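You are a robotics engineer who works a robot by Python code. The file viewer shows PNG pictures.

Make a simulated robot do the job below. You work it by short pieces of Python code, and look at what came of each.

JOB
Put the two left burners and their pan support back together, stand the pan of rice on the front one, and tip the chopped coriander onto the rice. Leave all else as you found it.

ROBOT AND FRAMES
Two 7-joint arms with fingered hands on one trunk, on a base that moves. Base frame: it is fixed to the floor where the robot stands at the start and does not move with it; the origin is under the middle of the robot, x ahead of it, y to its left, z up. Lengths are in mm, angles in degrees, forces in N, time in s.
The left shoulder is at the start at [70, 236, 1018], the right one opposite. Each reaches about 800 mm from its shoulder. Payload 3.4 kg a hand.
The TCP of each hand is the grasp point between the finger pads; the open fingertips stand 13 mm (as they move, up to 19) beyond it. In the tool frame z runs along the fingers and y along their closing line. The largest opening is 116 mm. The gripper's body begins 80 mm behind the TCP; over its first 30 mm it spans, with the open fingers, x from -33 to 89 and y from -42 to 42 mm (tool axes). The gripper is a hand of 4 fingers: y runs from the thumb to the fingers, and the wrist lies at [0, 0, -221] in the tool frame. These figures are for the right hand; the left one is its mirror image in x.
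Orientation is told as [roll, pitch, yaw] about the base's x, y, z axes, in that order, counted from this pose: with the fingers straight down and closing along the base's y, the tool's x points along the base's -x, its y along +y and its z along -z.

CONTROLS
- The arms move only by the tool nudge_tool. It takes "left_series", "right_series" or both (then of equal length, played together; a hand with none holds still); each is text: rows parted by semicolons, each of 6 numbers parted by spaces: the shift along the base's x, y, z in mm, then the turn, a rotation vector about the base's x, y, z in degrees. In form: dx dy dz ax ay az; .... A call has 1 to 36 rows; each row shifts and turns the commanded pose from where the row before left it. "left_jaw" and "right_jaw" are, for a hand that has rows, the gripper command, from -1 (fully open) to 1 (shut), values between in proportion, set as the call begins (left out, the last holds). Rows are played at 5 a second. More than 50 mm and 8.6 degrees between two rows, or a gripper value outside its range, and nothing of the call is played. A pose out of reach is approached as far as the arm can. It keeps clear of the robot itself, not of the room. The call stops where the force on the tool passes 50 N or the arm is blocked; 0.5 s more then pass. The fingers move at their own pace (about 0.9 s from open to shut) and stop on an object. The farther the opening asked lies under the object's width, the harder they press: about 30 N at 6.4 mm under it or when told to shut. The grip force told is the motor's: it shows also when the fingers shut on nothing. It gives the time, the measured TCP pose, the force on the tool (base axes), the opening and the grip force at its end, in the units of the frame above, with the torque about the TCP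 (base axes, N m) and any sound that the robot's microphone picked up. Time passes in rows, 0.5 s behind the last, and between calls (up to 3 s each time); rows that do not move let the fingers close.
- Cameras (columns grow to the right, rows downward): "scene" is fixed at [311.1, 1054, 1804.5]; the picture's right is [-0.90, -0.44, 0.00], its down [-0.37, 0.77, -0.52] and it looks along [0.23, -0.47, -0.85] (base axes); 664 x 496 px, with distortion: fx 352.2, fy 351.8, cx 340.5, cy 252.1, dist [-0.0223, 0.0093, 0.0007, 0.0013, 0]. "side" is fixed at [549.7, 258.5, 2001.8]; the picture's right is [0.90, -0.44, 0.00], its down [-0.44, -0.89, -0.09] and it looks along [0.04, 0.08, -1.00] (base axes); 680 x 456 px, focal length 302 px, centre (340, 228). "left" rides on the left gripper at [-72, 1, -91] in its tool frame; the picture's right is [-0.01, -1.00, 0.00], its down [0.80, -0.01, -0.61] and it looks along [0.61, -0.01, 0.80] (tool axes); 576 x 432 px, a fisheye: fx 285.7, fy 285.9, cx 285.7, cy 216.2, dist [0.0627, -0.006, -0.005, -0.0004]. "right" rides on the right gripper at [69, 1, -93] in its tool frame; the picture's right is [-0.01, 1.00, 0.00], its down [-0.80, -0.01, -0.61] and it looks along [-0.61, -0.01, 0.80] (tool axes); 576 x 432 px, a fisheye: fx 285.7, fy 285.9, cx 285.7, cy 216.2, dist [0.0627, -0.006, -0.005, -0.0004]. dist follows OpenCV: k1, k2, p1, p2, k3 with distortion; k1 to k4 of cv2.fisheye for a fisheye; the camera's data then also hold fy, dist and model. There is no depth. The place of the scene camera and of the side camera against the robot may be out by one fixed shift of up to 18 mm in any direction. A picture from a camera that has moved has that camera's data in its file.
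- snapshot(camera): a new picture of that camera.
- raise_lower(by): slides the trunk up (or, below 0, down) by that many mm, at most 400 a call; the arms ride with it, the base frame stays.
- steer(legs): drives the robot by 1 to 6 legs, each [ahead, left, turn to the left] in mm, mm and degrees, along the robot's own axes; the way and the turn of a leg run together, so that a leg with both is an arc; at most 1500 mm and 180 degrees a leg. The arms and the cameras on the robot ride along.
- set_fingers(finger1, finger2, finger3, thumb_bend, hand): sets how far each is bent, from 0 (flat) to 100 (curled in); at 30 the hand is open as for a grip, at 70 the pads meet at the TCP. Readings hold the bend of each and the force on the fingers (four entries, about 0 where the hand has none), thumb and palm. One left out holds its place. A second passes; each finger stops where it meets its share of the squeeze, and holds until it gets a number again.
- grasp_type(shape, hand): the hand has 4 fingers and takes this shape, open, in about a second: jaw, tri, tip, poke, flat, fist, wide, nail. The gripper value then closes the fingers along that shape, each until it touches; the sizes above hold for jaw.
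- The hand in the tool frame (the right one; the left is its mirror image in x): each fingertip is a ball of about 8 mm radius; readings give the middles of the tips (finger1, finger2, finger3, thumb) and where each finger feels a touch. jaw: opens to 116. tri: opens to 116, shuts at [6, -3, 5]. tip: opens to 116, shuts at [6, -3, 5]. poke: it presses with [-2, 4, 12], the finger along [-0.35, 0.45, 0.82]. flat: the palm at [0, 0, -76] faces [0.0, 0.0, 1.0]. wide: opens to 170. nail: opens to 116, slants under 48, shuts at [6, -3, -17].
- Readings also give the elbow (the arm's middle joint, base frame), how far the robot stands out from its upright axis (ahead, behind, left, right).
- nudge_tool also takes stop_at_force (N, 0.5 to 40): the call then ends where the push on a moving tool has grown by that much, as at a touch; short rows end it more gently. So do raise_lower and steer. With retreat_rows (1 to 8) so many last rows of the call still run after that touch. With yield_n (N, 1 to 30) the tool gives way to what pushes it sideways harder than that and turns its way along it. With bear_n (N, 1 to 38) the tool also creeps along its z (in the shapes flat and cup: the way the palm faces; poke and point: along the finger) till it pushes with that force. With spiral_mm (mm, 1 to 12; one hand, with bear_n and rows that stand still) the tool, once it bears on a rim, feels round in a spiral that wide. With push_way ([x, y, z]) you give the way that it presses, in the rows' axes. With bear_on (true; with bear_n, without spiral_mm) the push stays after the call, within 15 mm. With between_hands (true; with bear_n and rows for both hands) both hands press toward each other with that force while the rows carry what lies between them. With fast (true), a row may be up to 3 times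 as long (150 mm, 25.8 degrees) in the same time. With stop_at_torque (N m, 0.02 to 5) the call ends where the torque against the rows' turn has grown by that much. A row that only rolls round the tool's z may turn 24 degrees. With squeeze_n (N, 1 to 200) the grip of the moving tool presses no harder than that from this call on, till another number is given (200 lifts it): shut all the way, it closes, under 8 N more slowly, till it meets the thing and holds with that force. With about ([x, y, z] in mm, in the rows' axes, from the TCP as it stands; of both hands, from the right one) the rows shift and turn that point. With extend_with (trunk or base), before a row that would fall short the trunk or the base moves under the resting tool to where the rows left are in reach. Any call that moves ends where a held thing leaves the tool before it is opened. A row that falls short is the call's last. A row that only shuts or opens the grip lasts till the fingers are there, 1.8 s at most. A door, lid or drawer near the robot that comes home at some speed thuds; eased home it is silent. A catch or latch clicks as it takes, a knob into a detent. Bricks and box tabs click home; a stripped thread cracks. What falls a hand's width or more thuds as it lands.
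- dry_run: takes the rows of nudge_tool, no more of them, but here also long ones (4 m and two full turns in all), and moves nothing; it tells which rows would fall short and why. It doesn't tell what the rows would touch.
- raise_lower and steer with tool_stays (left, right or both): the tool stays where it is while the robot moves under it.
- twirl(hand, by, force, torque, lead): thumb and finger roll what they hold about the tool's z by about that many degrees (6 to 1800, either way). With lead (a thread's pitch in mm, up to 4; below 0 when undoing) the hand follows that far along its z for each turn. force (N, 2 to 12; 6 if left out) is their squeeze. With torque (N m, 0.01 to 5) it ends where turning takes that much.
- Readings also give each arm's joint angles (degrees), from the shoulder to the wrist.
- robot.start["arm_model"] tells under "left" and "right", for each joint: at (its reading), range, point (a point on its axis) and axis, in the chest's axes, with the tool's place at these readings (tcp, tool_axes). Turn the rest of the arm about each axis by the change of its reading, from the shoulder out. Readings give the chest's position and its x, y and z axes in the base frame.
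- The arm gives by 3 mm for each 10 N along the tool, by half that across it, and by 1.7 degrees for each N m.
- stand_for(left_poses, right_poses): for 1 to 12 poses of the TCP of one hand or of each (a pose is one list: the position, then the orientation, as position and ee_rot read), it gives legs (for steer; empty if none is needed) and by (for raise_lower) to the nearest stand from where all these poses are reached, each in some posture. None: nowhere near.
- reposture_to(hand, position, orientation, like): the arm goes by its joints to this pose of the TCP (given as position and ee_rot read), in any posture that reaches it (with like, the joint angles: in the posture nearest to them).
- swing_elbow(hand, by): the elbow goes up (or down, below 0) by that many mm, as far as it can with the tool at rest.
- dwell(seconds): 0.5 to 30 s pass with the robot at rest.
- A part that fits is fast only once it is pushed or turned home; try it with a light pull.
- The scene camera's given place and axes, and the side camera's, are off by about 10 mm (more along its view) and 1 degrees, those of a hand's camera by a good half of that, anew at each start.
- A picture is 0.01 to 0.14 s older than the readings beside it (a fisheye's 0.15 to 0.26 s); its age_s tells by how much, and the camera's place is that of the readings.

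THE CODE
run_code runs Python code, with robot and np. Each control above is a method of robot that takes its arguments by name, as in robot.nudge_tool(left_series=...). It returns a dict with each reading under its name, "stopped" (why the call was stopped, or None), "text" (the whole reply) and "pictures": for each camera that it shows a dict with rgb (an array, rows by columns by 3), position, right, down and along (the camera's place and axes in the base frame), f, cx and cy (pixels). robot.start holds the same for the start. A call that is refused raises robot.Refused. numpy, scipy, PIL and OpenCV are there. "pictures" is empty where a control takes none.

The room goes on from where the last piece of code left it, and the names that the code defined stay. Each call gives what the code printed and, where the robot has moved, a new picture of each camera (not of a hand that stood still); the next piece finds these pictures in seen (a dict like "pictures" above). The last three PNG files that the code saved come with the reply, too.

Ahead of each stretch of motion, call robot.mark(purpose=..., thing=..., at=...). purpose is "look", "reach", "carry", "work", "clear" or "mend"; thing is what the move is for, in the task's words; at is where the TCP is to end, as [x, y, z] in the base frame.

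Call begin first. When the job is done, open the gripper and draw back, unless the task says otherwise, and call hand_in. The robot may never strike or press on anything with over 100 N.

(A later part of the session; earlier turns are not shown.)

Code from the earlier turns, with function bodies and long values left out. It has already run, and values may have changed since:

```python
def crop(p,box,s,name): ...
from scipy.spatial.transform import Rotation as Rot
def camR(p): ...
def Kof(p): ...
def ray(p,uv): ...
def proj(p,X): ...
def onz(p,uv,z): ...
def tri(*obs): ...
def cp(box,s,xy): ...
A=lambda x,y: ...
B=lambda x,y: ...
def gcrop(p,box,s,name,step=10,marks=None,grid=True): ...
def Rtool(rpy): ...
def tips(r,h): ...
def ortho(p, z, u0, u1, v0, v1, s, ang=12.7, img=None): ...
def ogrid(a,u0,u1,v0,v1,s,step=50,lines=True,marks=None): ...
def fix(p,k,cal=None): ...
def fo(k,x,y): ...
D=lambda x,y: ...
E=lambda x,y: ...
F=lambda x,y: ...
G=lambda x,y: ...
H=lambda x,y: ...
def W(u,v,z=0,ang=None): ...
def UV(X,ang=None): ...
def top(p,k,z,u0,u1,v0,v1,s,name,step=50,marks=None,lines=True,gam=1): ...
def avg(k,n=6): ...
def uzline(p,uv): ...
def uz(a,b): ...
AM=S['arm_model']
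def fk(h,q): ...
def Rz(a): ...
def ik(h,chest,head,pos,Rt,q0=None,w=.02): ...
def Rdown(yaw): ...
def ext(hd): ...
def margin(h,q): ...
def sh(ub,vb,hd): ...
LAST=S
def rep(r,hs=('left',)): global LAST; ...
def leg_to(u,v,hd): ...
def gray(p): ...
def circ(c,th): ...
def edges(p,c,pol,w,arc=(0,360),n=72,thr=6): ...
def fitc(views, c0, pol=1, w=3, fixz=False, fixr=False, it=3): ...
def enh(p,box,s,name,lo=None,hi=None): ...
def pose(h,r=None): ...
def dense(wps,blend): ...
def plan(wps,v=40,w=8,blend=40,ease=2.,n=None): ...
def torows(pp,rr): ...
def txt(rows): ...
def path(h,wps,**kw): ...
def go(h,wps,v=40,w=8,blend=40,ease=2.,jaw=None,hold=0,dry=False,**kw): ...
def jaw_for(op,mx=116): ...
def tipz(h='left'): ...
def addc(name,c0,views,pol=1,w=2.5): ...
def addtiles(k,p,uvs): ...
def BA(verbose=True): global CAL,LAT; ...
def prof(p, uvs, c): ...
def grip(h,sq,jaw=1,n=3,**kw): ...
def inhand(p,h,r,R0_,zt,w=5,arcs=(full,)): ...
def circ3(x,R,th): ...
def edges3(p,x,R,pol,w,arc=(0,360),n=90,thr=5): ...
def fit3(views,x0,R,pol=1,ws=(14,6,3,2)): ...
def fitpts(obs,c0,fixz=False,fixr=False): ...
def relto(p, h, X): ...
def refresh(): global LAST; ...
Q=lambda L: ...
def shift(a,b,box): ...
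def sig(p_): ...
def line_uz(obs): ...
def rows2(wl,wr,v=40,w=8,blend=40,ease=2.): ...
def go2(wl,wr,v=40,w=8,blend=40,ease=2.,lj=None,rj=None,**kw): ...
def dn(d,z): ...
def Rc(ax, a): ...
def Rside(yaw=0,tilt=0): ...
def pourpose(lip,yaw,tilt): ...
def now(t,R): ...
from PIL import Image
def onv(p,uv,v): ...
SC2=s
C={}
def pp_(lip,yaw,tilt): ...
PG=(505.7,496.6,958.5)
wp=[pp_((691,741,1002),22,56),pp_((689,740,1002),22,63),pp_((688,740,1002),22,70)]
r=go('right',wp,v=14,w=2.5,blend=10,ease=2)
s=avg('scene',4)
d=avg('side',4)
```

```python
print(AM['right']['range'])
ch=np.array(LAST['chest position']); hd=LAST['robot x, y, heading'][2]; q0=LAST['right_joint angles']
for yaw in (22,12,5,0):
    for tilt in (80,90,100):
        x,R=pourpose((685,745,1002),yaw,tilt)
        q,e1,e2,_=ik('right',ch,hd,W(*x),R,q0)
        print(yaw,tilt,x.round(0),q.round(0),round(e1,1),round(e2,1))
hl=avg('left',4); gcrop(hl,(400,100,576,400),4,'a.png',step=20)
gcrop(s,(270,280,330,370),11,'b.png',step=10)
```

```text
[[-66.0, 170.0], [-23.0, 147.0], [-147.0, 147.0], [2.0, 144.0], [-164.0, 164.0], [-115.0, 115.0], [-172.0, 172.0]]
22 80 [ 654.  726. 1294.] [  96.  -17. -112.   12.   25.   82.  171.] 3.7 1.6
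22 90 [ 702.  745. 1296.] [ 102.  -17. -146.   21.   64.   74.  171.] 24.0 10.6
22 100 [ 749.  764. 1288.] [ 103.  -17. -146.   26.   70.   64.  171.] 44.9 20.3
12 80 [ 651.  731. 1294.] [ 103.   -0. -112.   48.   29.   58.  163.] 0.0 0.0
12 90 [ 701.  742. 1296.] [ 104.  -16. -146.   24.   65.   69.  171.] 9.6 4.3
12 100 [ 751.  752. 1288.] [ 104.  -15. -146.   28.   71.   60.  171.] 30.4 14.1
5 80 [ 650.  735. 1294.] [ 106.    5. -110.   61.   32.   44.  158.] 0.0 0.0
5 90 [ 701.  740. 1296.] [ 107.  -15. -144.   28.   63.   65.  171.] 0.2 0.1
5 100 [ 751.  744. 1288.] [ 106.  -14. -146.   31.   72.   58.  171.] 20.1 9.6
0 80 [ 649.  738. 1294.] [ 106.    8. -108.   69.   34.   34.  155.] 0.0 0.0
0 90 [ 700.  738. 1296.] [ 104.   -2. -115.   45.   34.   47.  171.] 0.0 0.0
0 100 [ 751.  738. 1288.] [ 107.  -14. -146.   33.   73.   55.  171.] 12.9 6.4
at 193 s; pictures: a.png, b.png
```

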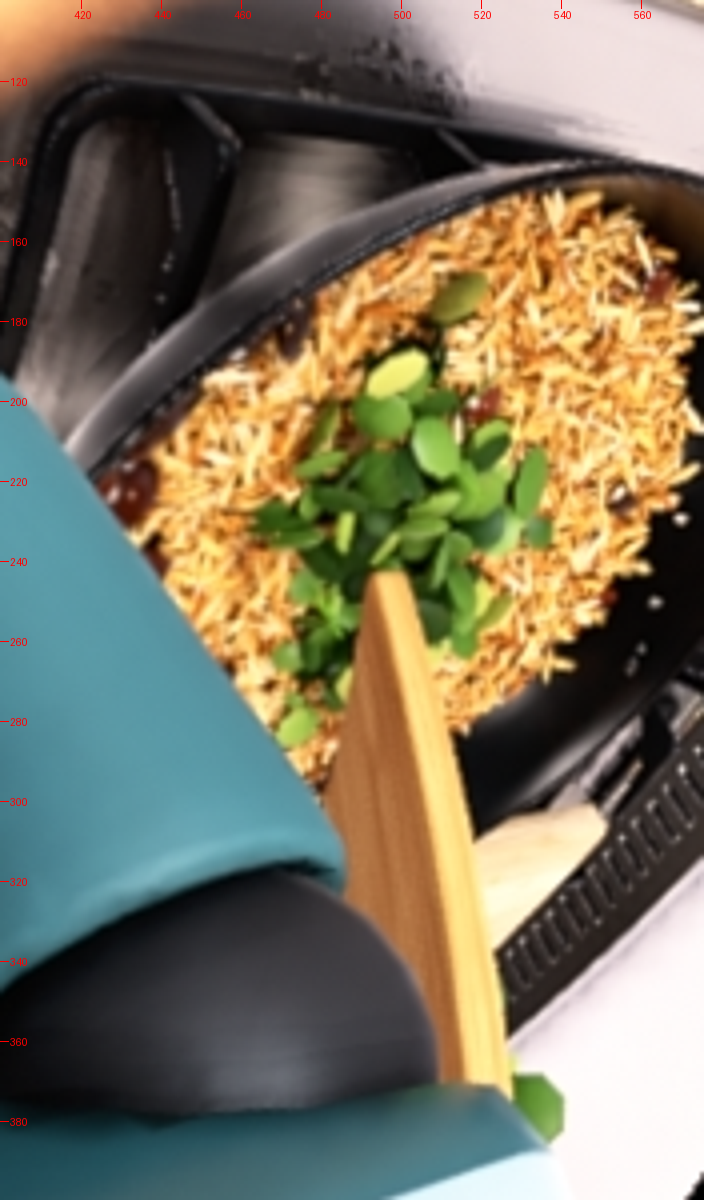

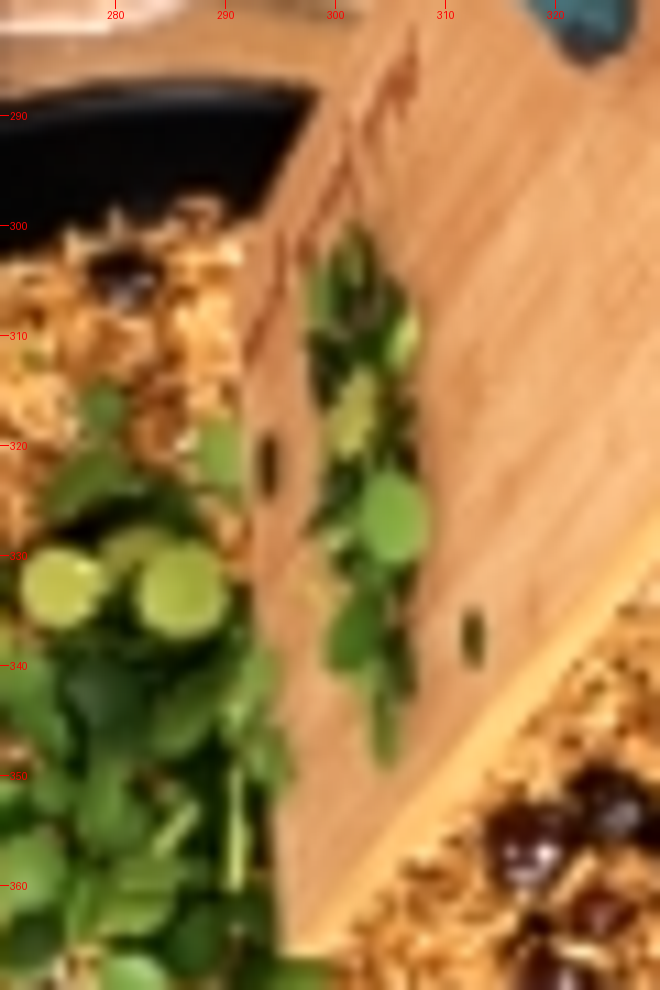

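```python
wp=[pp_((690,745,1002),11,77),pp_((692,750,1002),0,87)]
t=robot.dry_run(right_series=txt(path('right',wp,v=16,w=3.5,blend=10,ease=2)))['text']; print(t)
if 'fall short' not in t:
    robot.mark(purpose='work', thing='chopped coriander', at=W(*wp[-1][:3]).round().tolist())
    r=go('right',wp,v=16,w=3.5,blend=10,ease=2)
    s=avg('scene',4); d=avg('side',4); hl=avg('left',4)
    gcrop(s,(180,190,450,440),4.2,'a.png',step=20); gcrop(hl,(400,100,576,400),4,'b.png',step=20)
```

```text
every row is in reach
right fingertips at the last pose, as now bent (base frame): [[525.0, 881.0, 1316.0], [525.0, 881.0, 1278.0], [508.0, 878.0, 1277.0], [507.0, 877.0, 1315.0]]
t 196.2 stopped: None | base [5.8, 534.1, 13.0] chest [ 126.1  524.3 1260.3]
  right uvz [ 693.1  744.5 1295.8] rot [85.9 87.  -4.2] F [-0.2  0.4 -3.8] M [-0.02, 0.06, -0.02] open 2.6 grip 29.6 
    q [105.8, -0.5, -113.3, 50.3, 34.3, 43.8, 166.9] elbow [ 459.  320. 1323.] ff [28.1, 30.0, 31.6, 0.0, 26.4, 0.0]
  > right joints allow a turn about the tool's z of: [10.0, -360.0]
at 197 s; pictures: scene, right, side, a.png, b.png
```

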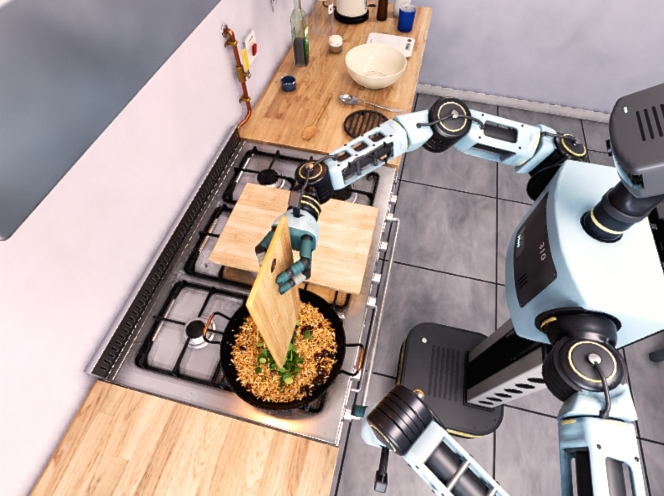

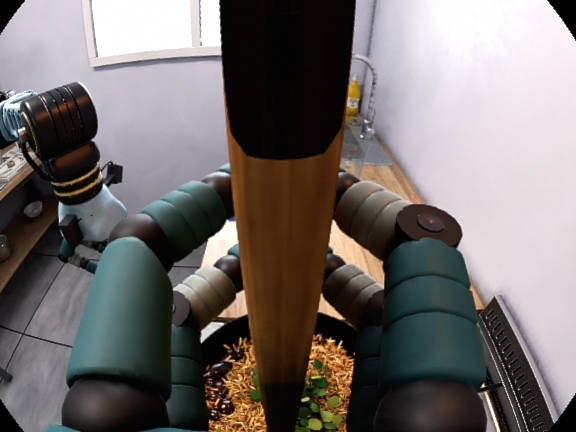

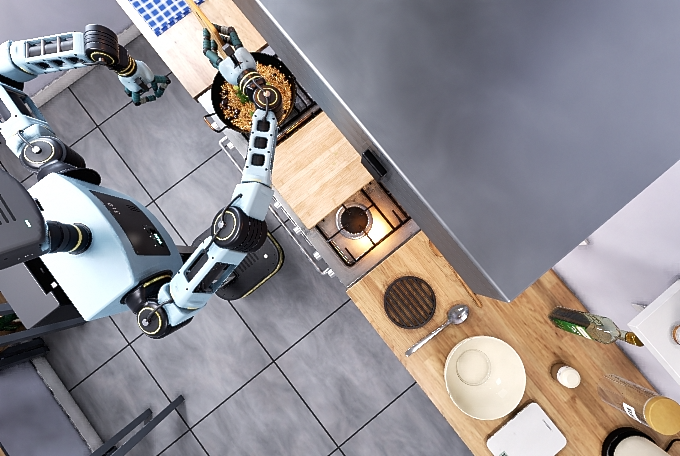

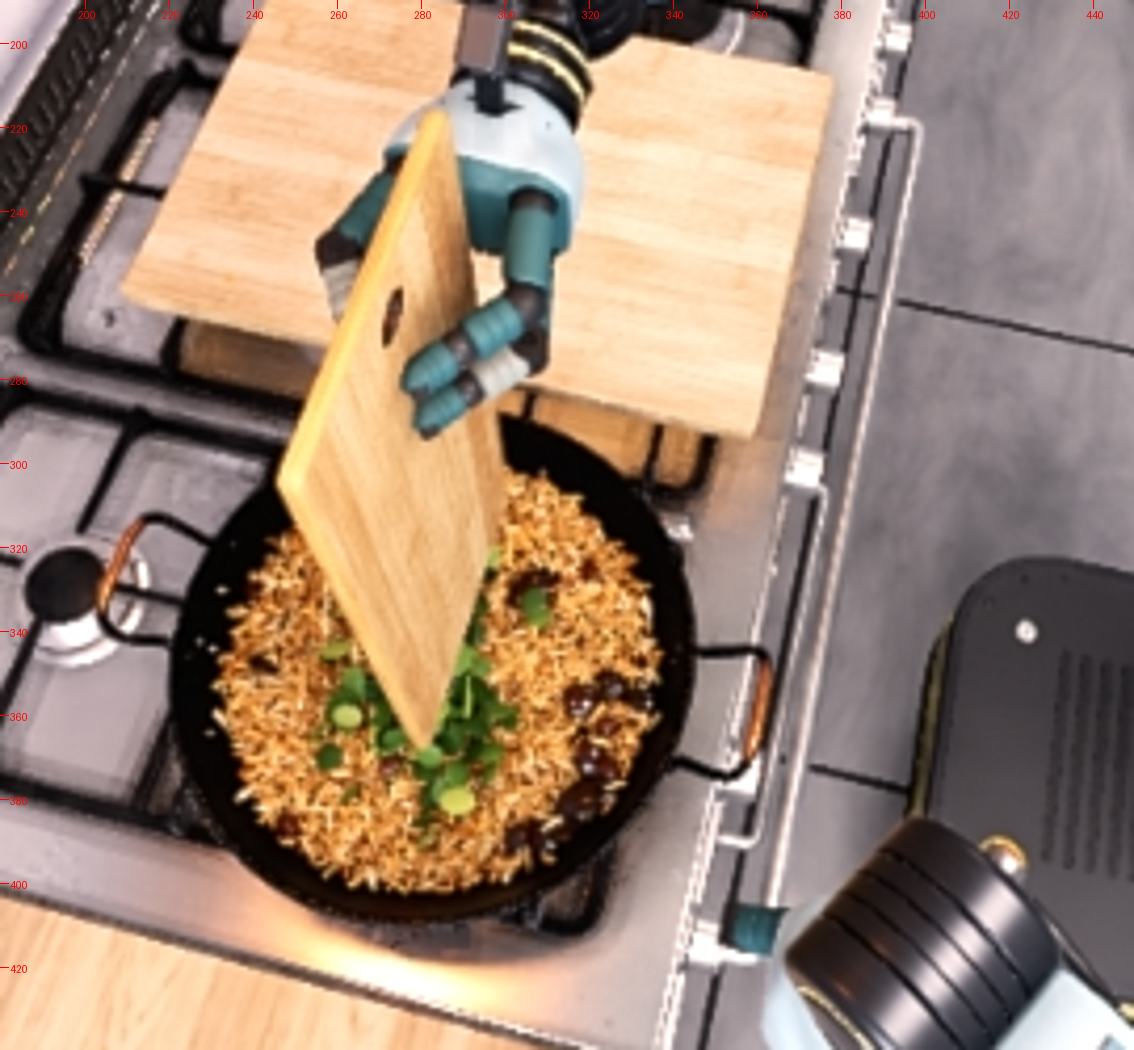

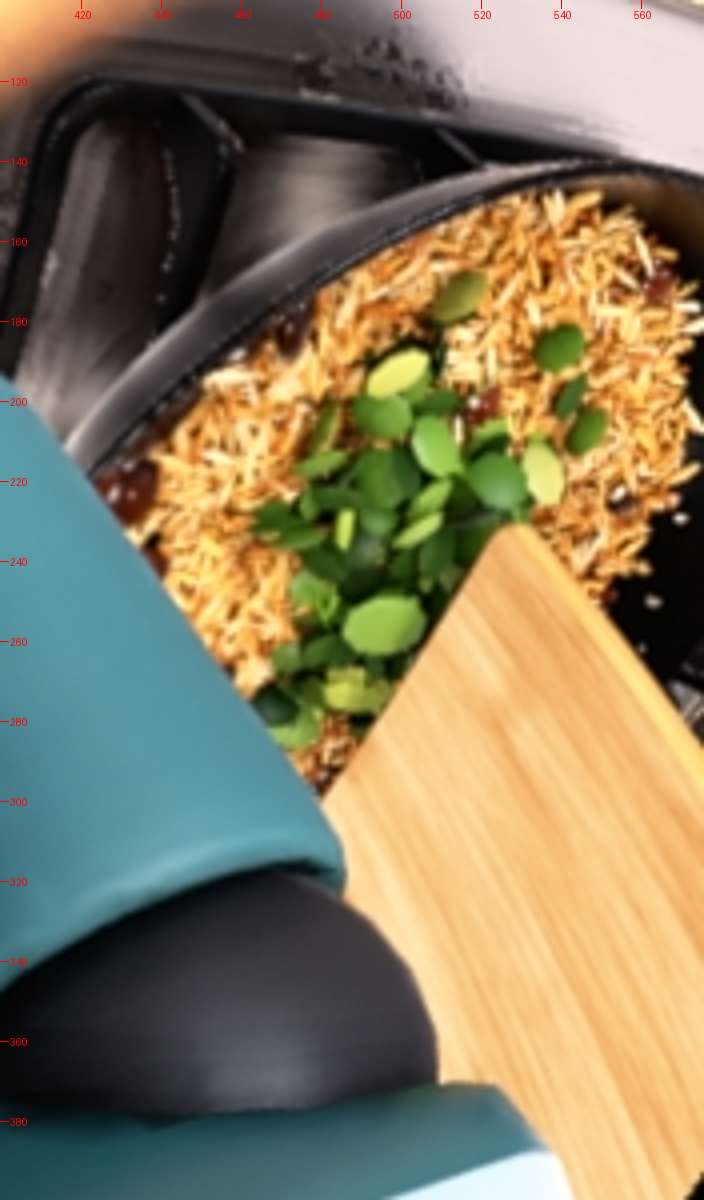

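```python
hr=avg('right',5); gcrop(hr,(220,320,360,432),8,'a.png',step=10)
gcrop(d,(180,0,320,150),7,'b.png',step=20)
pr=fix(hr,'right'); pt,Rt=pose('right')
for L in (10,50,100,130,190):
    print(L,[proj(pr,pt+Rt@np.array([-293+L,y,z])).round(0).tolist() for y,z in ((0,-40),(0,6),(0,70),(10,6))])
```

```text
10 [[286.0, 445.0], [286.0, 407.0], [286.0, 358.0], [295.0, 406.0]]
50 [[286.0, 440.0], [286.0, 397.0], [285.0, 344.0], [295.0, 397.0]]
100 [[286.0, 431.0], [285.0, 381.0], [285.0, 322.0], [296.0, 381.0]]
130 [[285.0, 424.0], [285.0, 369.0], [285.0, 306.0], [297.0, 369.0]]
190 [[285.0, 402.0], [284.0, 334.0], [284.0, 264.0], [299.0, 334.0]]
at 197 s; pictures: a.png, b.png
```

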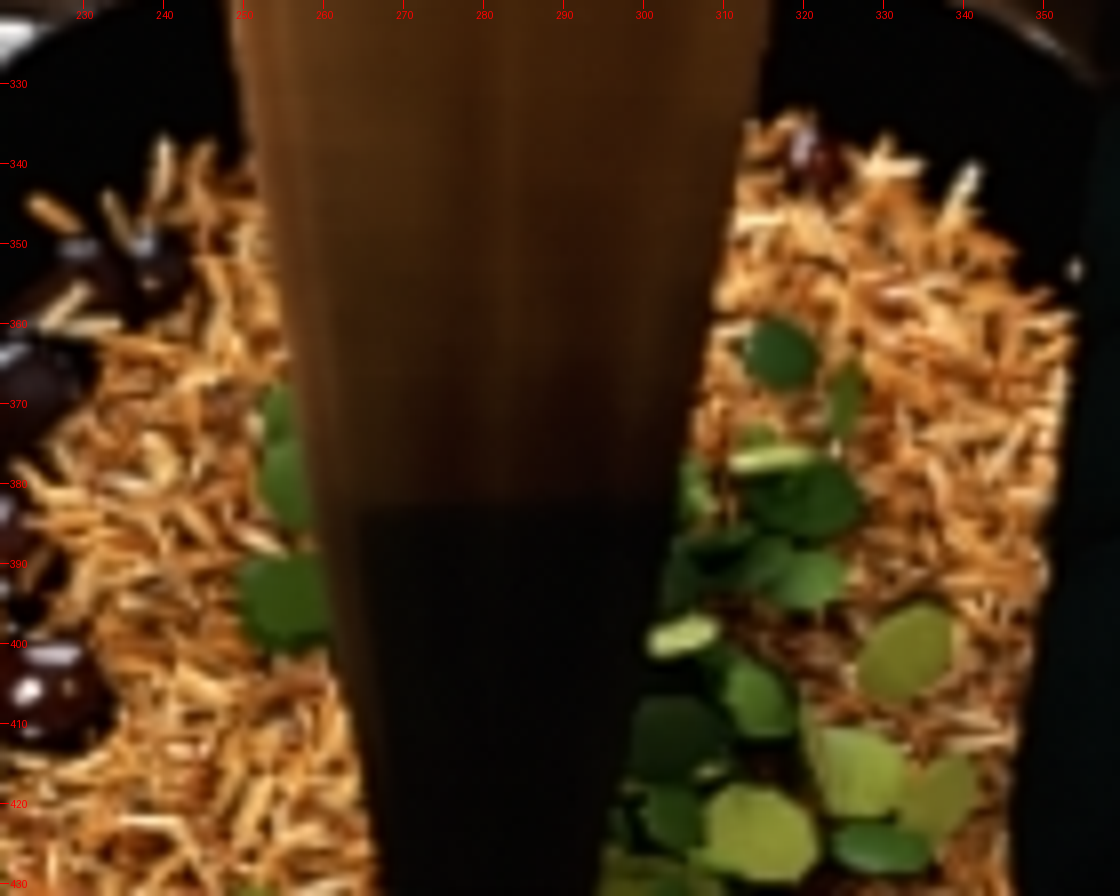

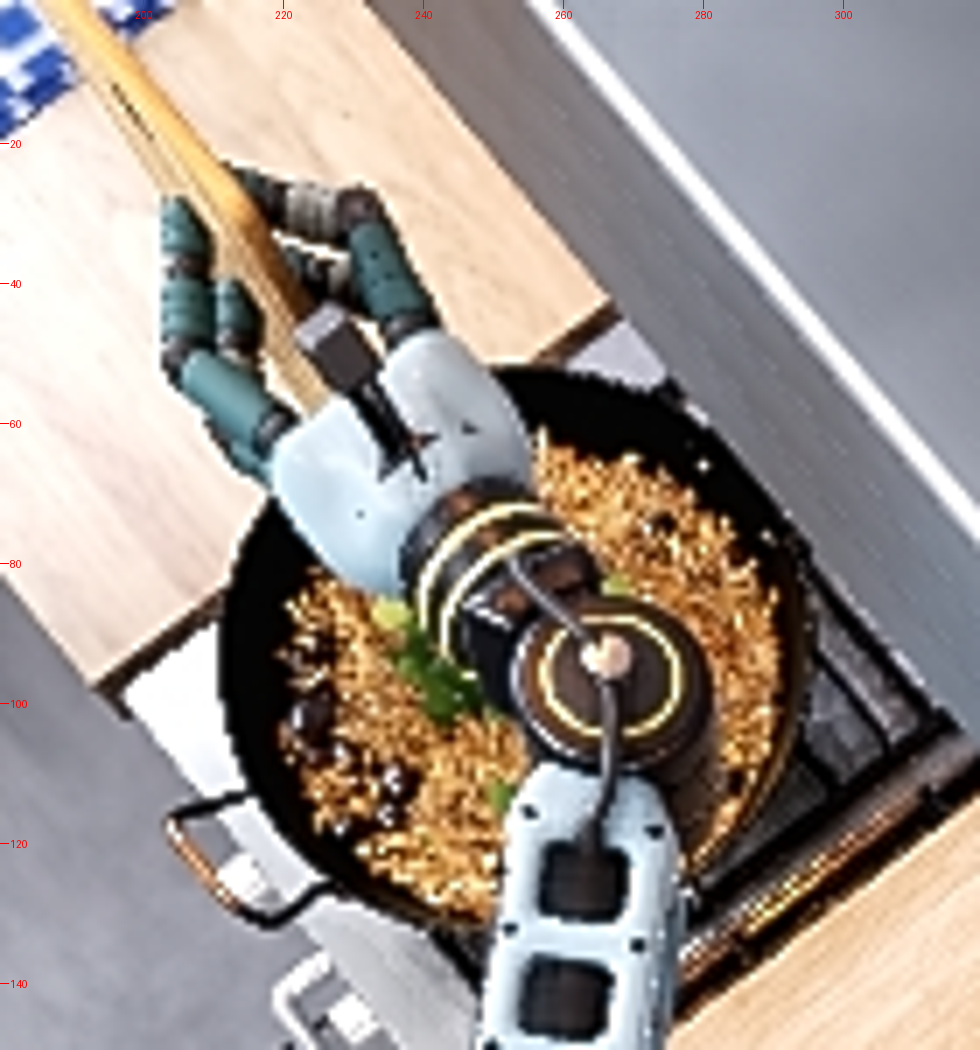

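```python
wp=[pp_((697,750,1010),0,72),pp_((705,748,1020),0,55)]
t=robot.dry_run(right_series=txt(path('right',wp,v=26,w=5,blend=10,ease=2)))['text']; print(t)
if 'fall short' not in t:
    robot.mark(purpose='carry', thing='herb board', at=W(*PG).round().tolist())
    r=go('right',wp,v=26,w=5,blend=10,ease=2)
    s=avg('scene',4); d=avg('side',4)
    gcrop(s,(180,230,450,450),4.4,'a.png',step=20); gcrop(d,(130,0,330,190),5,'b.png',step=20)
```

```text
every row is in reach
right fingertips at the last pose, as now bent (base frame): [[372.0, 844.0, 1291.0], [394.0, 849.0, 1260.0], [379.0, 845.0, 1249.0], [359.0, 842.0, 1281.0]]
t 198.8 stopped: None | base [5.8, 534.1, 13.0] chest [ 125.7  524.1 1260.3]
  right uvz [ 549.4  739.5 1268.8] rot [90.1 55.4  0.1] F [-1.2 -0.4 -2.8] M [-0.02, 0.19, -0.03] open 2.4 grip 30.3 
    q [97.1, 19.7, -95.5, 98.9, 26.9, 11.7, 124.1] elbow [ 464.3  224.9 1289.3] ff [29.3, 27.5, 33.5, 0.1, 25.3, 0.0]
  > right joints allow a turn about the tool's z of: [80.0, -360.0]
at 199 s; pictures: scene, right, side, a.png, b.png
```

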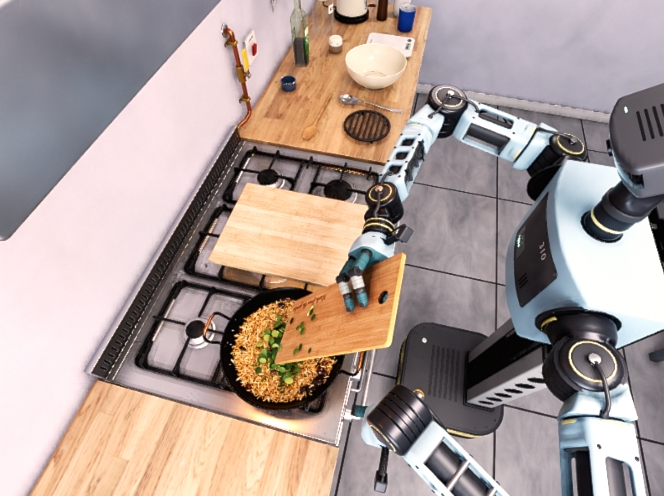

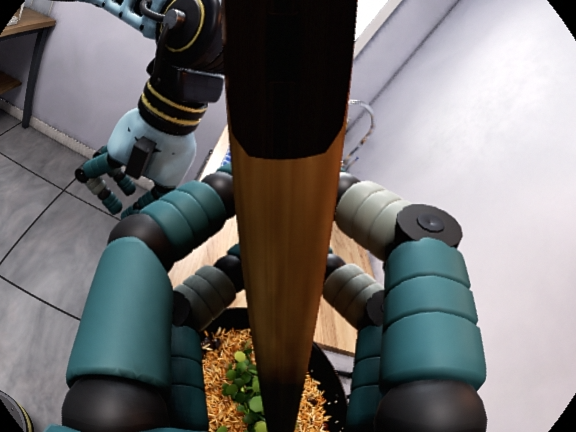

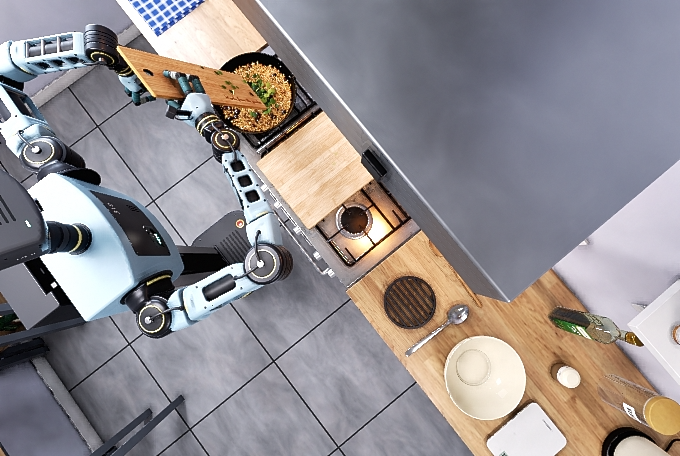

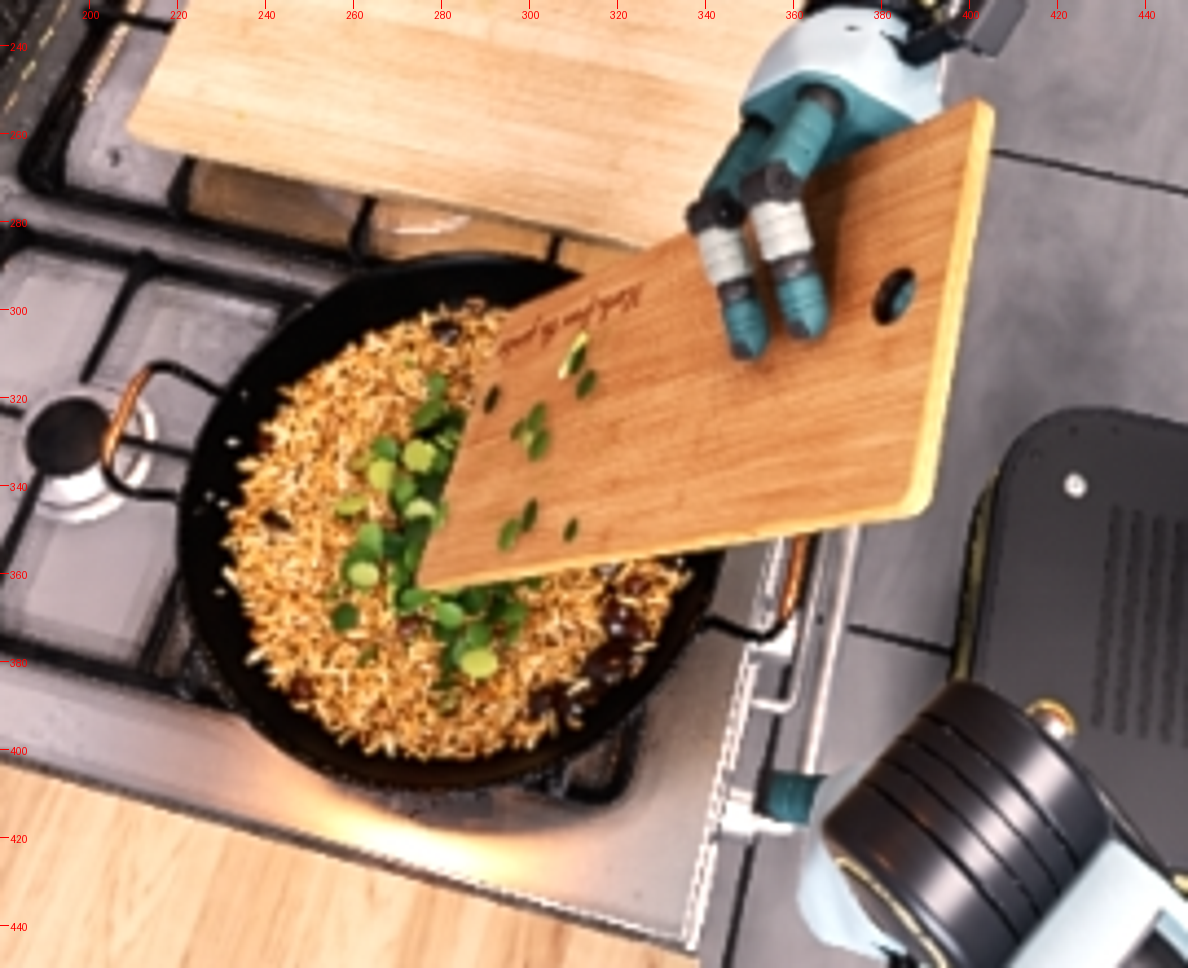

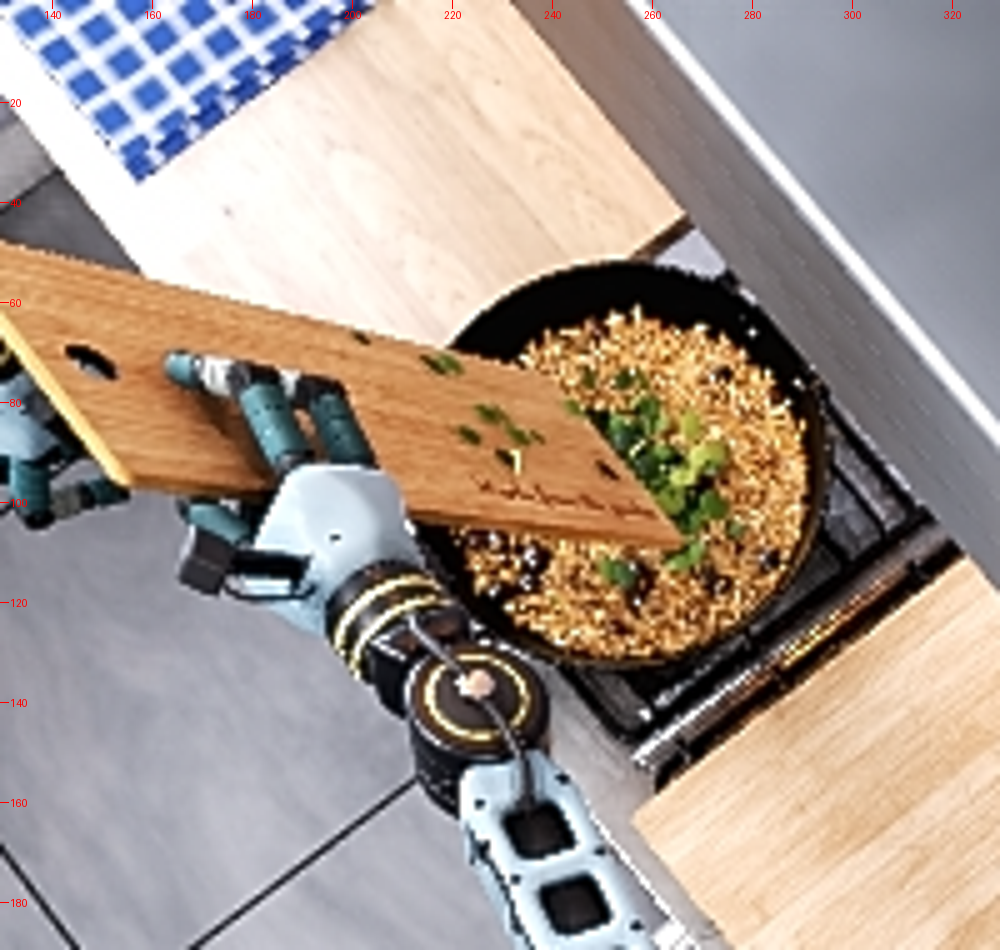

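```python
from scipy.ndimage import map_coordinates
def face(p,k,name=None,sag=2.,s=2.5,P=None):
    pt,Rt=P or pose('right'); pf=fix(p,k)
    xs=np.arange(-305,100,1/s); zs=np.arange(95,-85,-1/s); X,Z=np.meshgrid(xs,zs)
    Y=4+np.tan(np.radians(sag))*X
    Q=pt+np.stack([X,Y,Z],-1)@Rt.T; uv=proj(pf,Q)
    a=np.stack([map_coordinates(p['rgb'][...,c].astype(float),[uv[...,1],uv[...,0]],order=3) for c in range(3)],-1).clip(0,255).astype(np.uint8)
    if name: Image.fromarray(a).save(name)
    return a
A=face(s,'scene'); B=face(d,'side')
C0=face(SC2,'scene',sag=0,P=(W(*PG),Rside()))
Image.fromarray(np.r_[C0,A,B]).save('a.png')
ch=np.array(LAST['chest position']); hd=LAST['robot x, y, heading'][2]; q0=LAST['right_joint angles']
for yaw in (-10,-20,-30,-40):
    q=q0
    for tilt in (70,85,100,115,130):
        x,R=pourpose((705,755,1020),yaw,tilt)
        q,e1,e2,_=ik('right',ch,hd,W(*x),R,q)
        print(yaw,tilt,x.round(0),q.round(0),round(e1,1),round(e2,1))
```

```text
-10 70 [ 619.  764. 1301.] [101.  12. -97.  85.  36.   8. 136.] 0.0 0.0
-10 85 [ 694.  750. 1314.] [ 108.    4. -109.   63.   37.   26.  160.] 0.0 0.0
-10 100 [ 769.  737. 1306.] [ 111.  -14. -146.   36.   76.   47.  171.] 7.6 3.9
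-10 115 [ 840.  725. 1279.] [ 104.  -13. -146.   33.   87.   40.  171.] 33.9 15.5
-10 130 [ 901.  714. 1235.] [  97.  -12. -138.   31.   90.   31.  171.] 61.8 25.5
-20 70 [ 622.  778. 1301.] [ 91.   9. -85.  89.  28. -12. 133.] 0.0 0.0
-20 85 [ 693.  752. 1314.] [103.   8. -98.  74.  39.   5. 150.] 0.0 0.0
-20 100 [ 765.  726. 1306.] [ 108.   -1. -118.   50.   50.   26.  171.] 0.0 0.0
-20 115 [ 832.  702. 1279.] [ 108.  -11. -146.   38.   88.   37.  171.] 15.6 8.0
-20 130 [ 891.  680. 1235.] [  99.   -9. -137.   34.   90.   31.  171.] 38.3 17.3
-30 70 [ 627.  792. 1301.] [ 87.   3. -80.  90.  15. -28. 140.] 0.0 0.0
-30 85 [ 693.  754. 1314.] [ 91.   8. -82.  81.  30. -16. 144.] 0.0 0.0
-30 100 [ 759.  716. 1306.] [ 82.   6. -70.  67.  82. -15.  93.] 0.0 0.0
-30 115 [ 821.  680. 1279.] [ 75.  -3. -48.  46. 103. -28.  64.] 0.0 0.0
-30 130 [ 875.  649. 1235.] [ 82. -13. -33.  11. 118. -38.  44.] 8.4 2.4
-40 70 [ 635.  805. 1301.] [ 88.  -3. -82.  87.   8. -41. 147.] 0.0 0.0
-40 85 [ 693.  757. 1314.] [ 86.   4. -77.  84.  16. -32. 151.] 0.0 0.0
-40 100 [ 751.  708. 1306.] [ 85.   9. -75.  78.  27. -21. 154.] 0.0 0.0
-40 115 [ 807.  661. 1279.] [ 88.  13. -83.  68.  41.  -8. 159.] 0.0 0.0
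-40 130 [ 854.  621. 1235.] [  95.   10. -107.   53.   62.   12.  171.] 0.0 0.0
at 199 s; pictures: a.png
```

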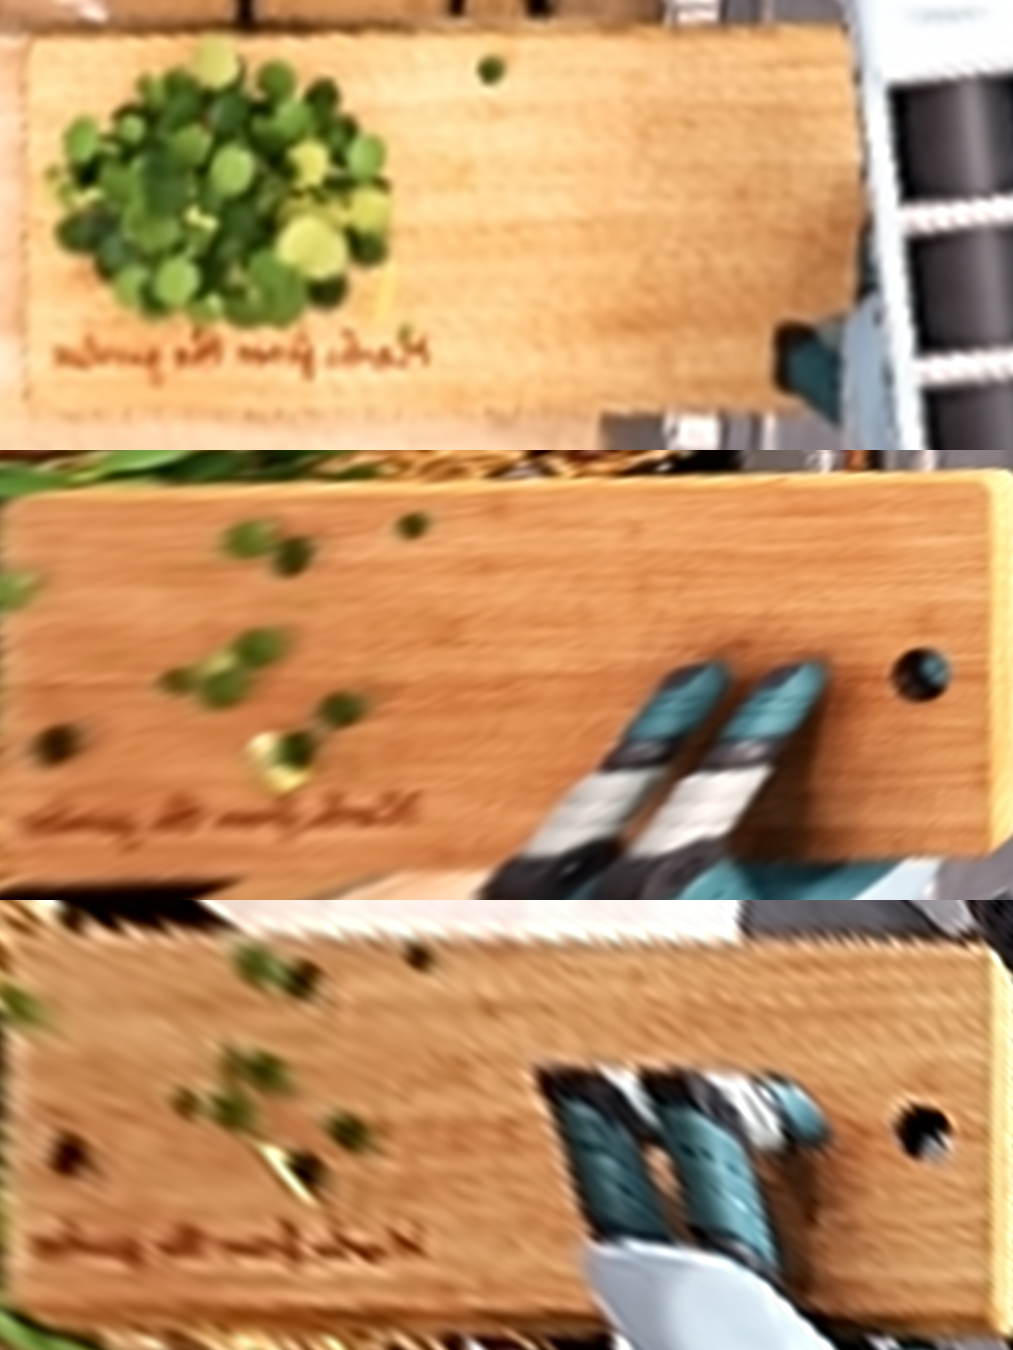

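```python
wp=[pp_((703,750,1022),-8,70),pp_((700,753,1024),-22,85),pp_((695,758,1026),-33,100),pp_((690,762,1028),-36,112)]
rows=path('right',wp,v=26,w=6,blend=10,ease=2)
P,R=pose('right')
for row in rows:
    P=P+row[:3]; R=Rot.from_rotvec(np.radians(row[3:])).as_matrix()@R
    print(UV(P).round(0),UV(P+R@C['farL']).round(0),UV(P+R@C['farR']).round(0),UV(P+R@C['nearL']).round(0), UV(P+R@[-140,0,65]).round(0))
sh=np.array([[0,0,z,0,0,0] for z in (0,0,0,30,-45,45,-45,45,-45,15,0)],float)
allr=np.r_[rows,sh]; print(len(allr))
print(robot.dry_run(right_series=txt(allr))['text'])
```

```text
[ 555.  741. 1272.] [ 705.  821. 1020.] [ 703.  672. 1016.] [ 510.  822. 1352.] [ 633.  805. 1155.]
[ 571.  745. 1280.] [ 708.  821. 1020.] [ 701.  672. 1016.] [ 534.  827. 1363.] [ 644.  807. 1159.]
[ 593.  750. 1291.] [ 711.  822. 1021.] [ 697.  673. 1017.] [ 567.  833. 1377.] [ 658.  810. 1165.]
[ 615.  755. 1302.] [ 714.  824. 1023.] [ 693.  676. 1020.] [ 600.  838. 1390.] [ 673.  813. 1171.]
[ 636.  754. 1307.] [ 718.  822. 1022.] [ 687.  676. 1019.] [ 632.  837. 1398.] [ 687.  811. 1173.]
[ 656.  753. 1311.] [ 722.  821. 1023.] [ 681.  678. 1019.] [ 664.  834. 1403.] [ 701.  809. 1175.]
[ 676.  752. 1315.] [ 727.  822. 1024.] [ 675.  681. 1021.] [ 697.  830. 1408.] [ 715.  807. 1177.]
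[ 695.  747. 1317.] [ 730.  821. 1025.] [ 669.  685. 1022.] [ 728.  820. 1410.] [ 728.  804. 1177.]
[ 714.  736. 1315.] [ 731.  820. 1024.] [ 662.  688. 1021.] [ 757.  804. 1408.] [ 740.  796. 1176.]
[ 732.  725. 1314.] [ 734.  820. 1025.] [ 657.  692. 1022.] [ 786.  787. 1405.] [ 752.  790. 1175.]
[ 750.  714. 1311.] [ 736.  820. 1026.] [ 652.  697. 1025.] [ 813.  769. 1400.] [ 763.  783. 1173.]
[ 768.  699. 1303.] [ 735.  821. 1026.] [ 648.  700. 1025.] [ 840.  747. 1390.] [ 773.  775. 1168.]
[ 782.  687. 1296.] [ 735.  822. 1028.] [ 646.  702. 1026.] [ 860.  731. 1381.] [ 780.  769. 1165.]
[ 787.  684. 1294.] [ 735.  822. 1029.] [ 645.  703. 1027.] [ 866.  726. 1378.] [ 782.  767. 1165.]
25
every row is in reach
right fingertips at the last pose, as now bent (base frame): [[636.0, 835.0, 1309.0], [622.0, 841.0, 1274.0], [607.0, 846.0, 1280.0], [622.0, 842.0, 1315.0]]
at 199 s; pictures: scene, side
```

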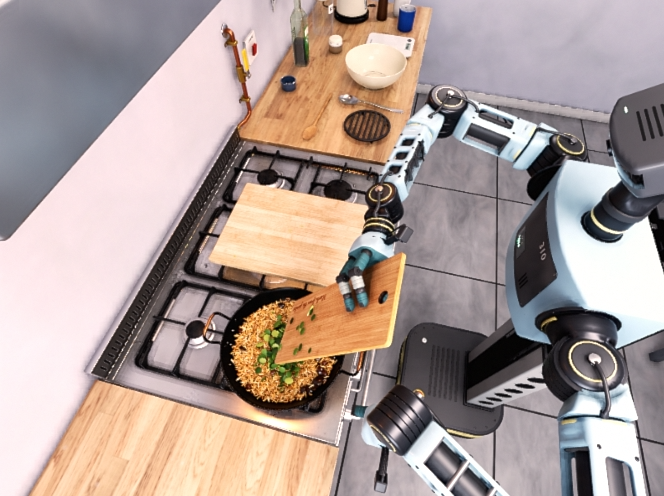

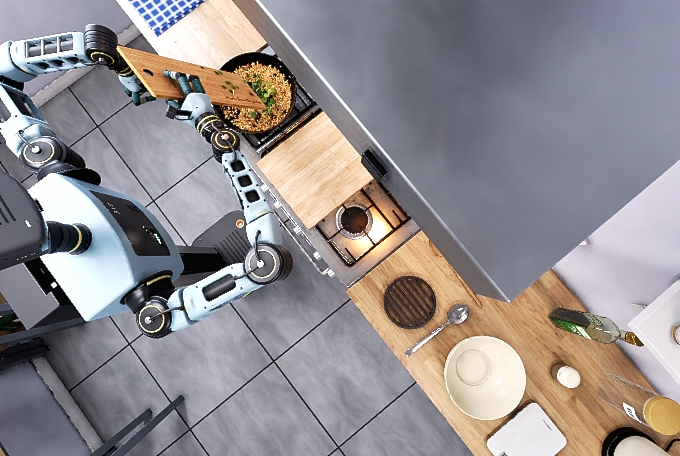

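```python
robot.mark(purpose='work', thing='chopped coriander', at=W(*wp[-1][:3]).round().tolist())
r=rep(robot.nudge_tool(right_series=txt(np.r_[rows,np.zeros((2,6))])),('right',))
s=avg('scene',4); d=avg('side',4); hl=avg('left',4); hr=avg('right',4)
gcrop(s,(150,190,420,440),4.2,'a.png',step=20); gcrop(hl,(400,100,576,400),4,'b.png',step=20); gcrop(hr,(220,280,360,432),7,'c.png',step=10)
```

```text
t 203.0 stopped: None | base [5.8, 534.1, 13.0] chest [ 126.2  524.1 1260.3]
  right uvz [ 785.1  686.  1295.1] rot [-89.8  68.2 143.9] F [ 0.5  0.4 -4.5] M [-0.07, -0.08, -0.01] open 2.5 grip 29.7 
    q [90.2, 11.5, -83.1, 69.5, 52.1, -7.9, 147.1] elbow [ 468.3  264.1 1263.8] ff [27.1, 31.2, 29.0, 0.1, 28.2, 0.0]
  > right joints allow a turn about the tool's z of: [90.0, -360.0]
at 203 s; pictures: scene, right, side, a.png, b.png, c.png
```

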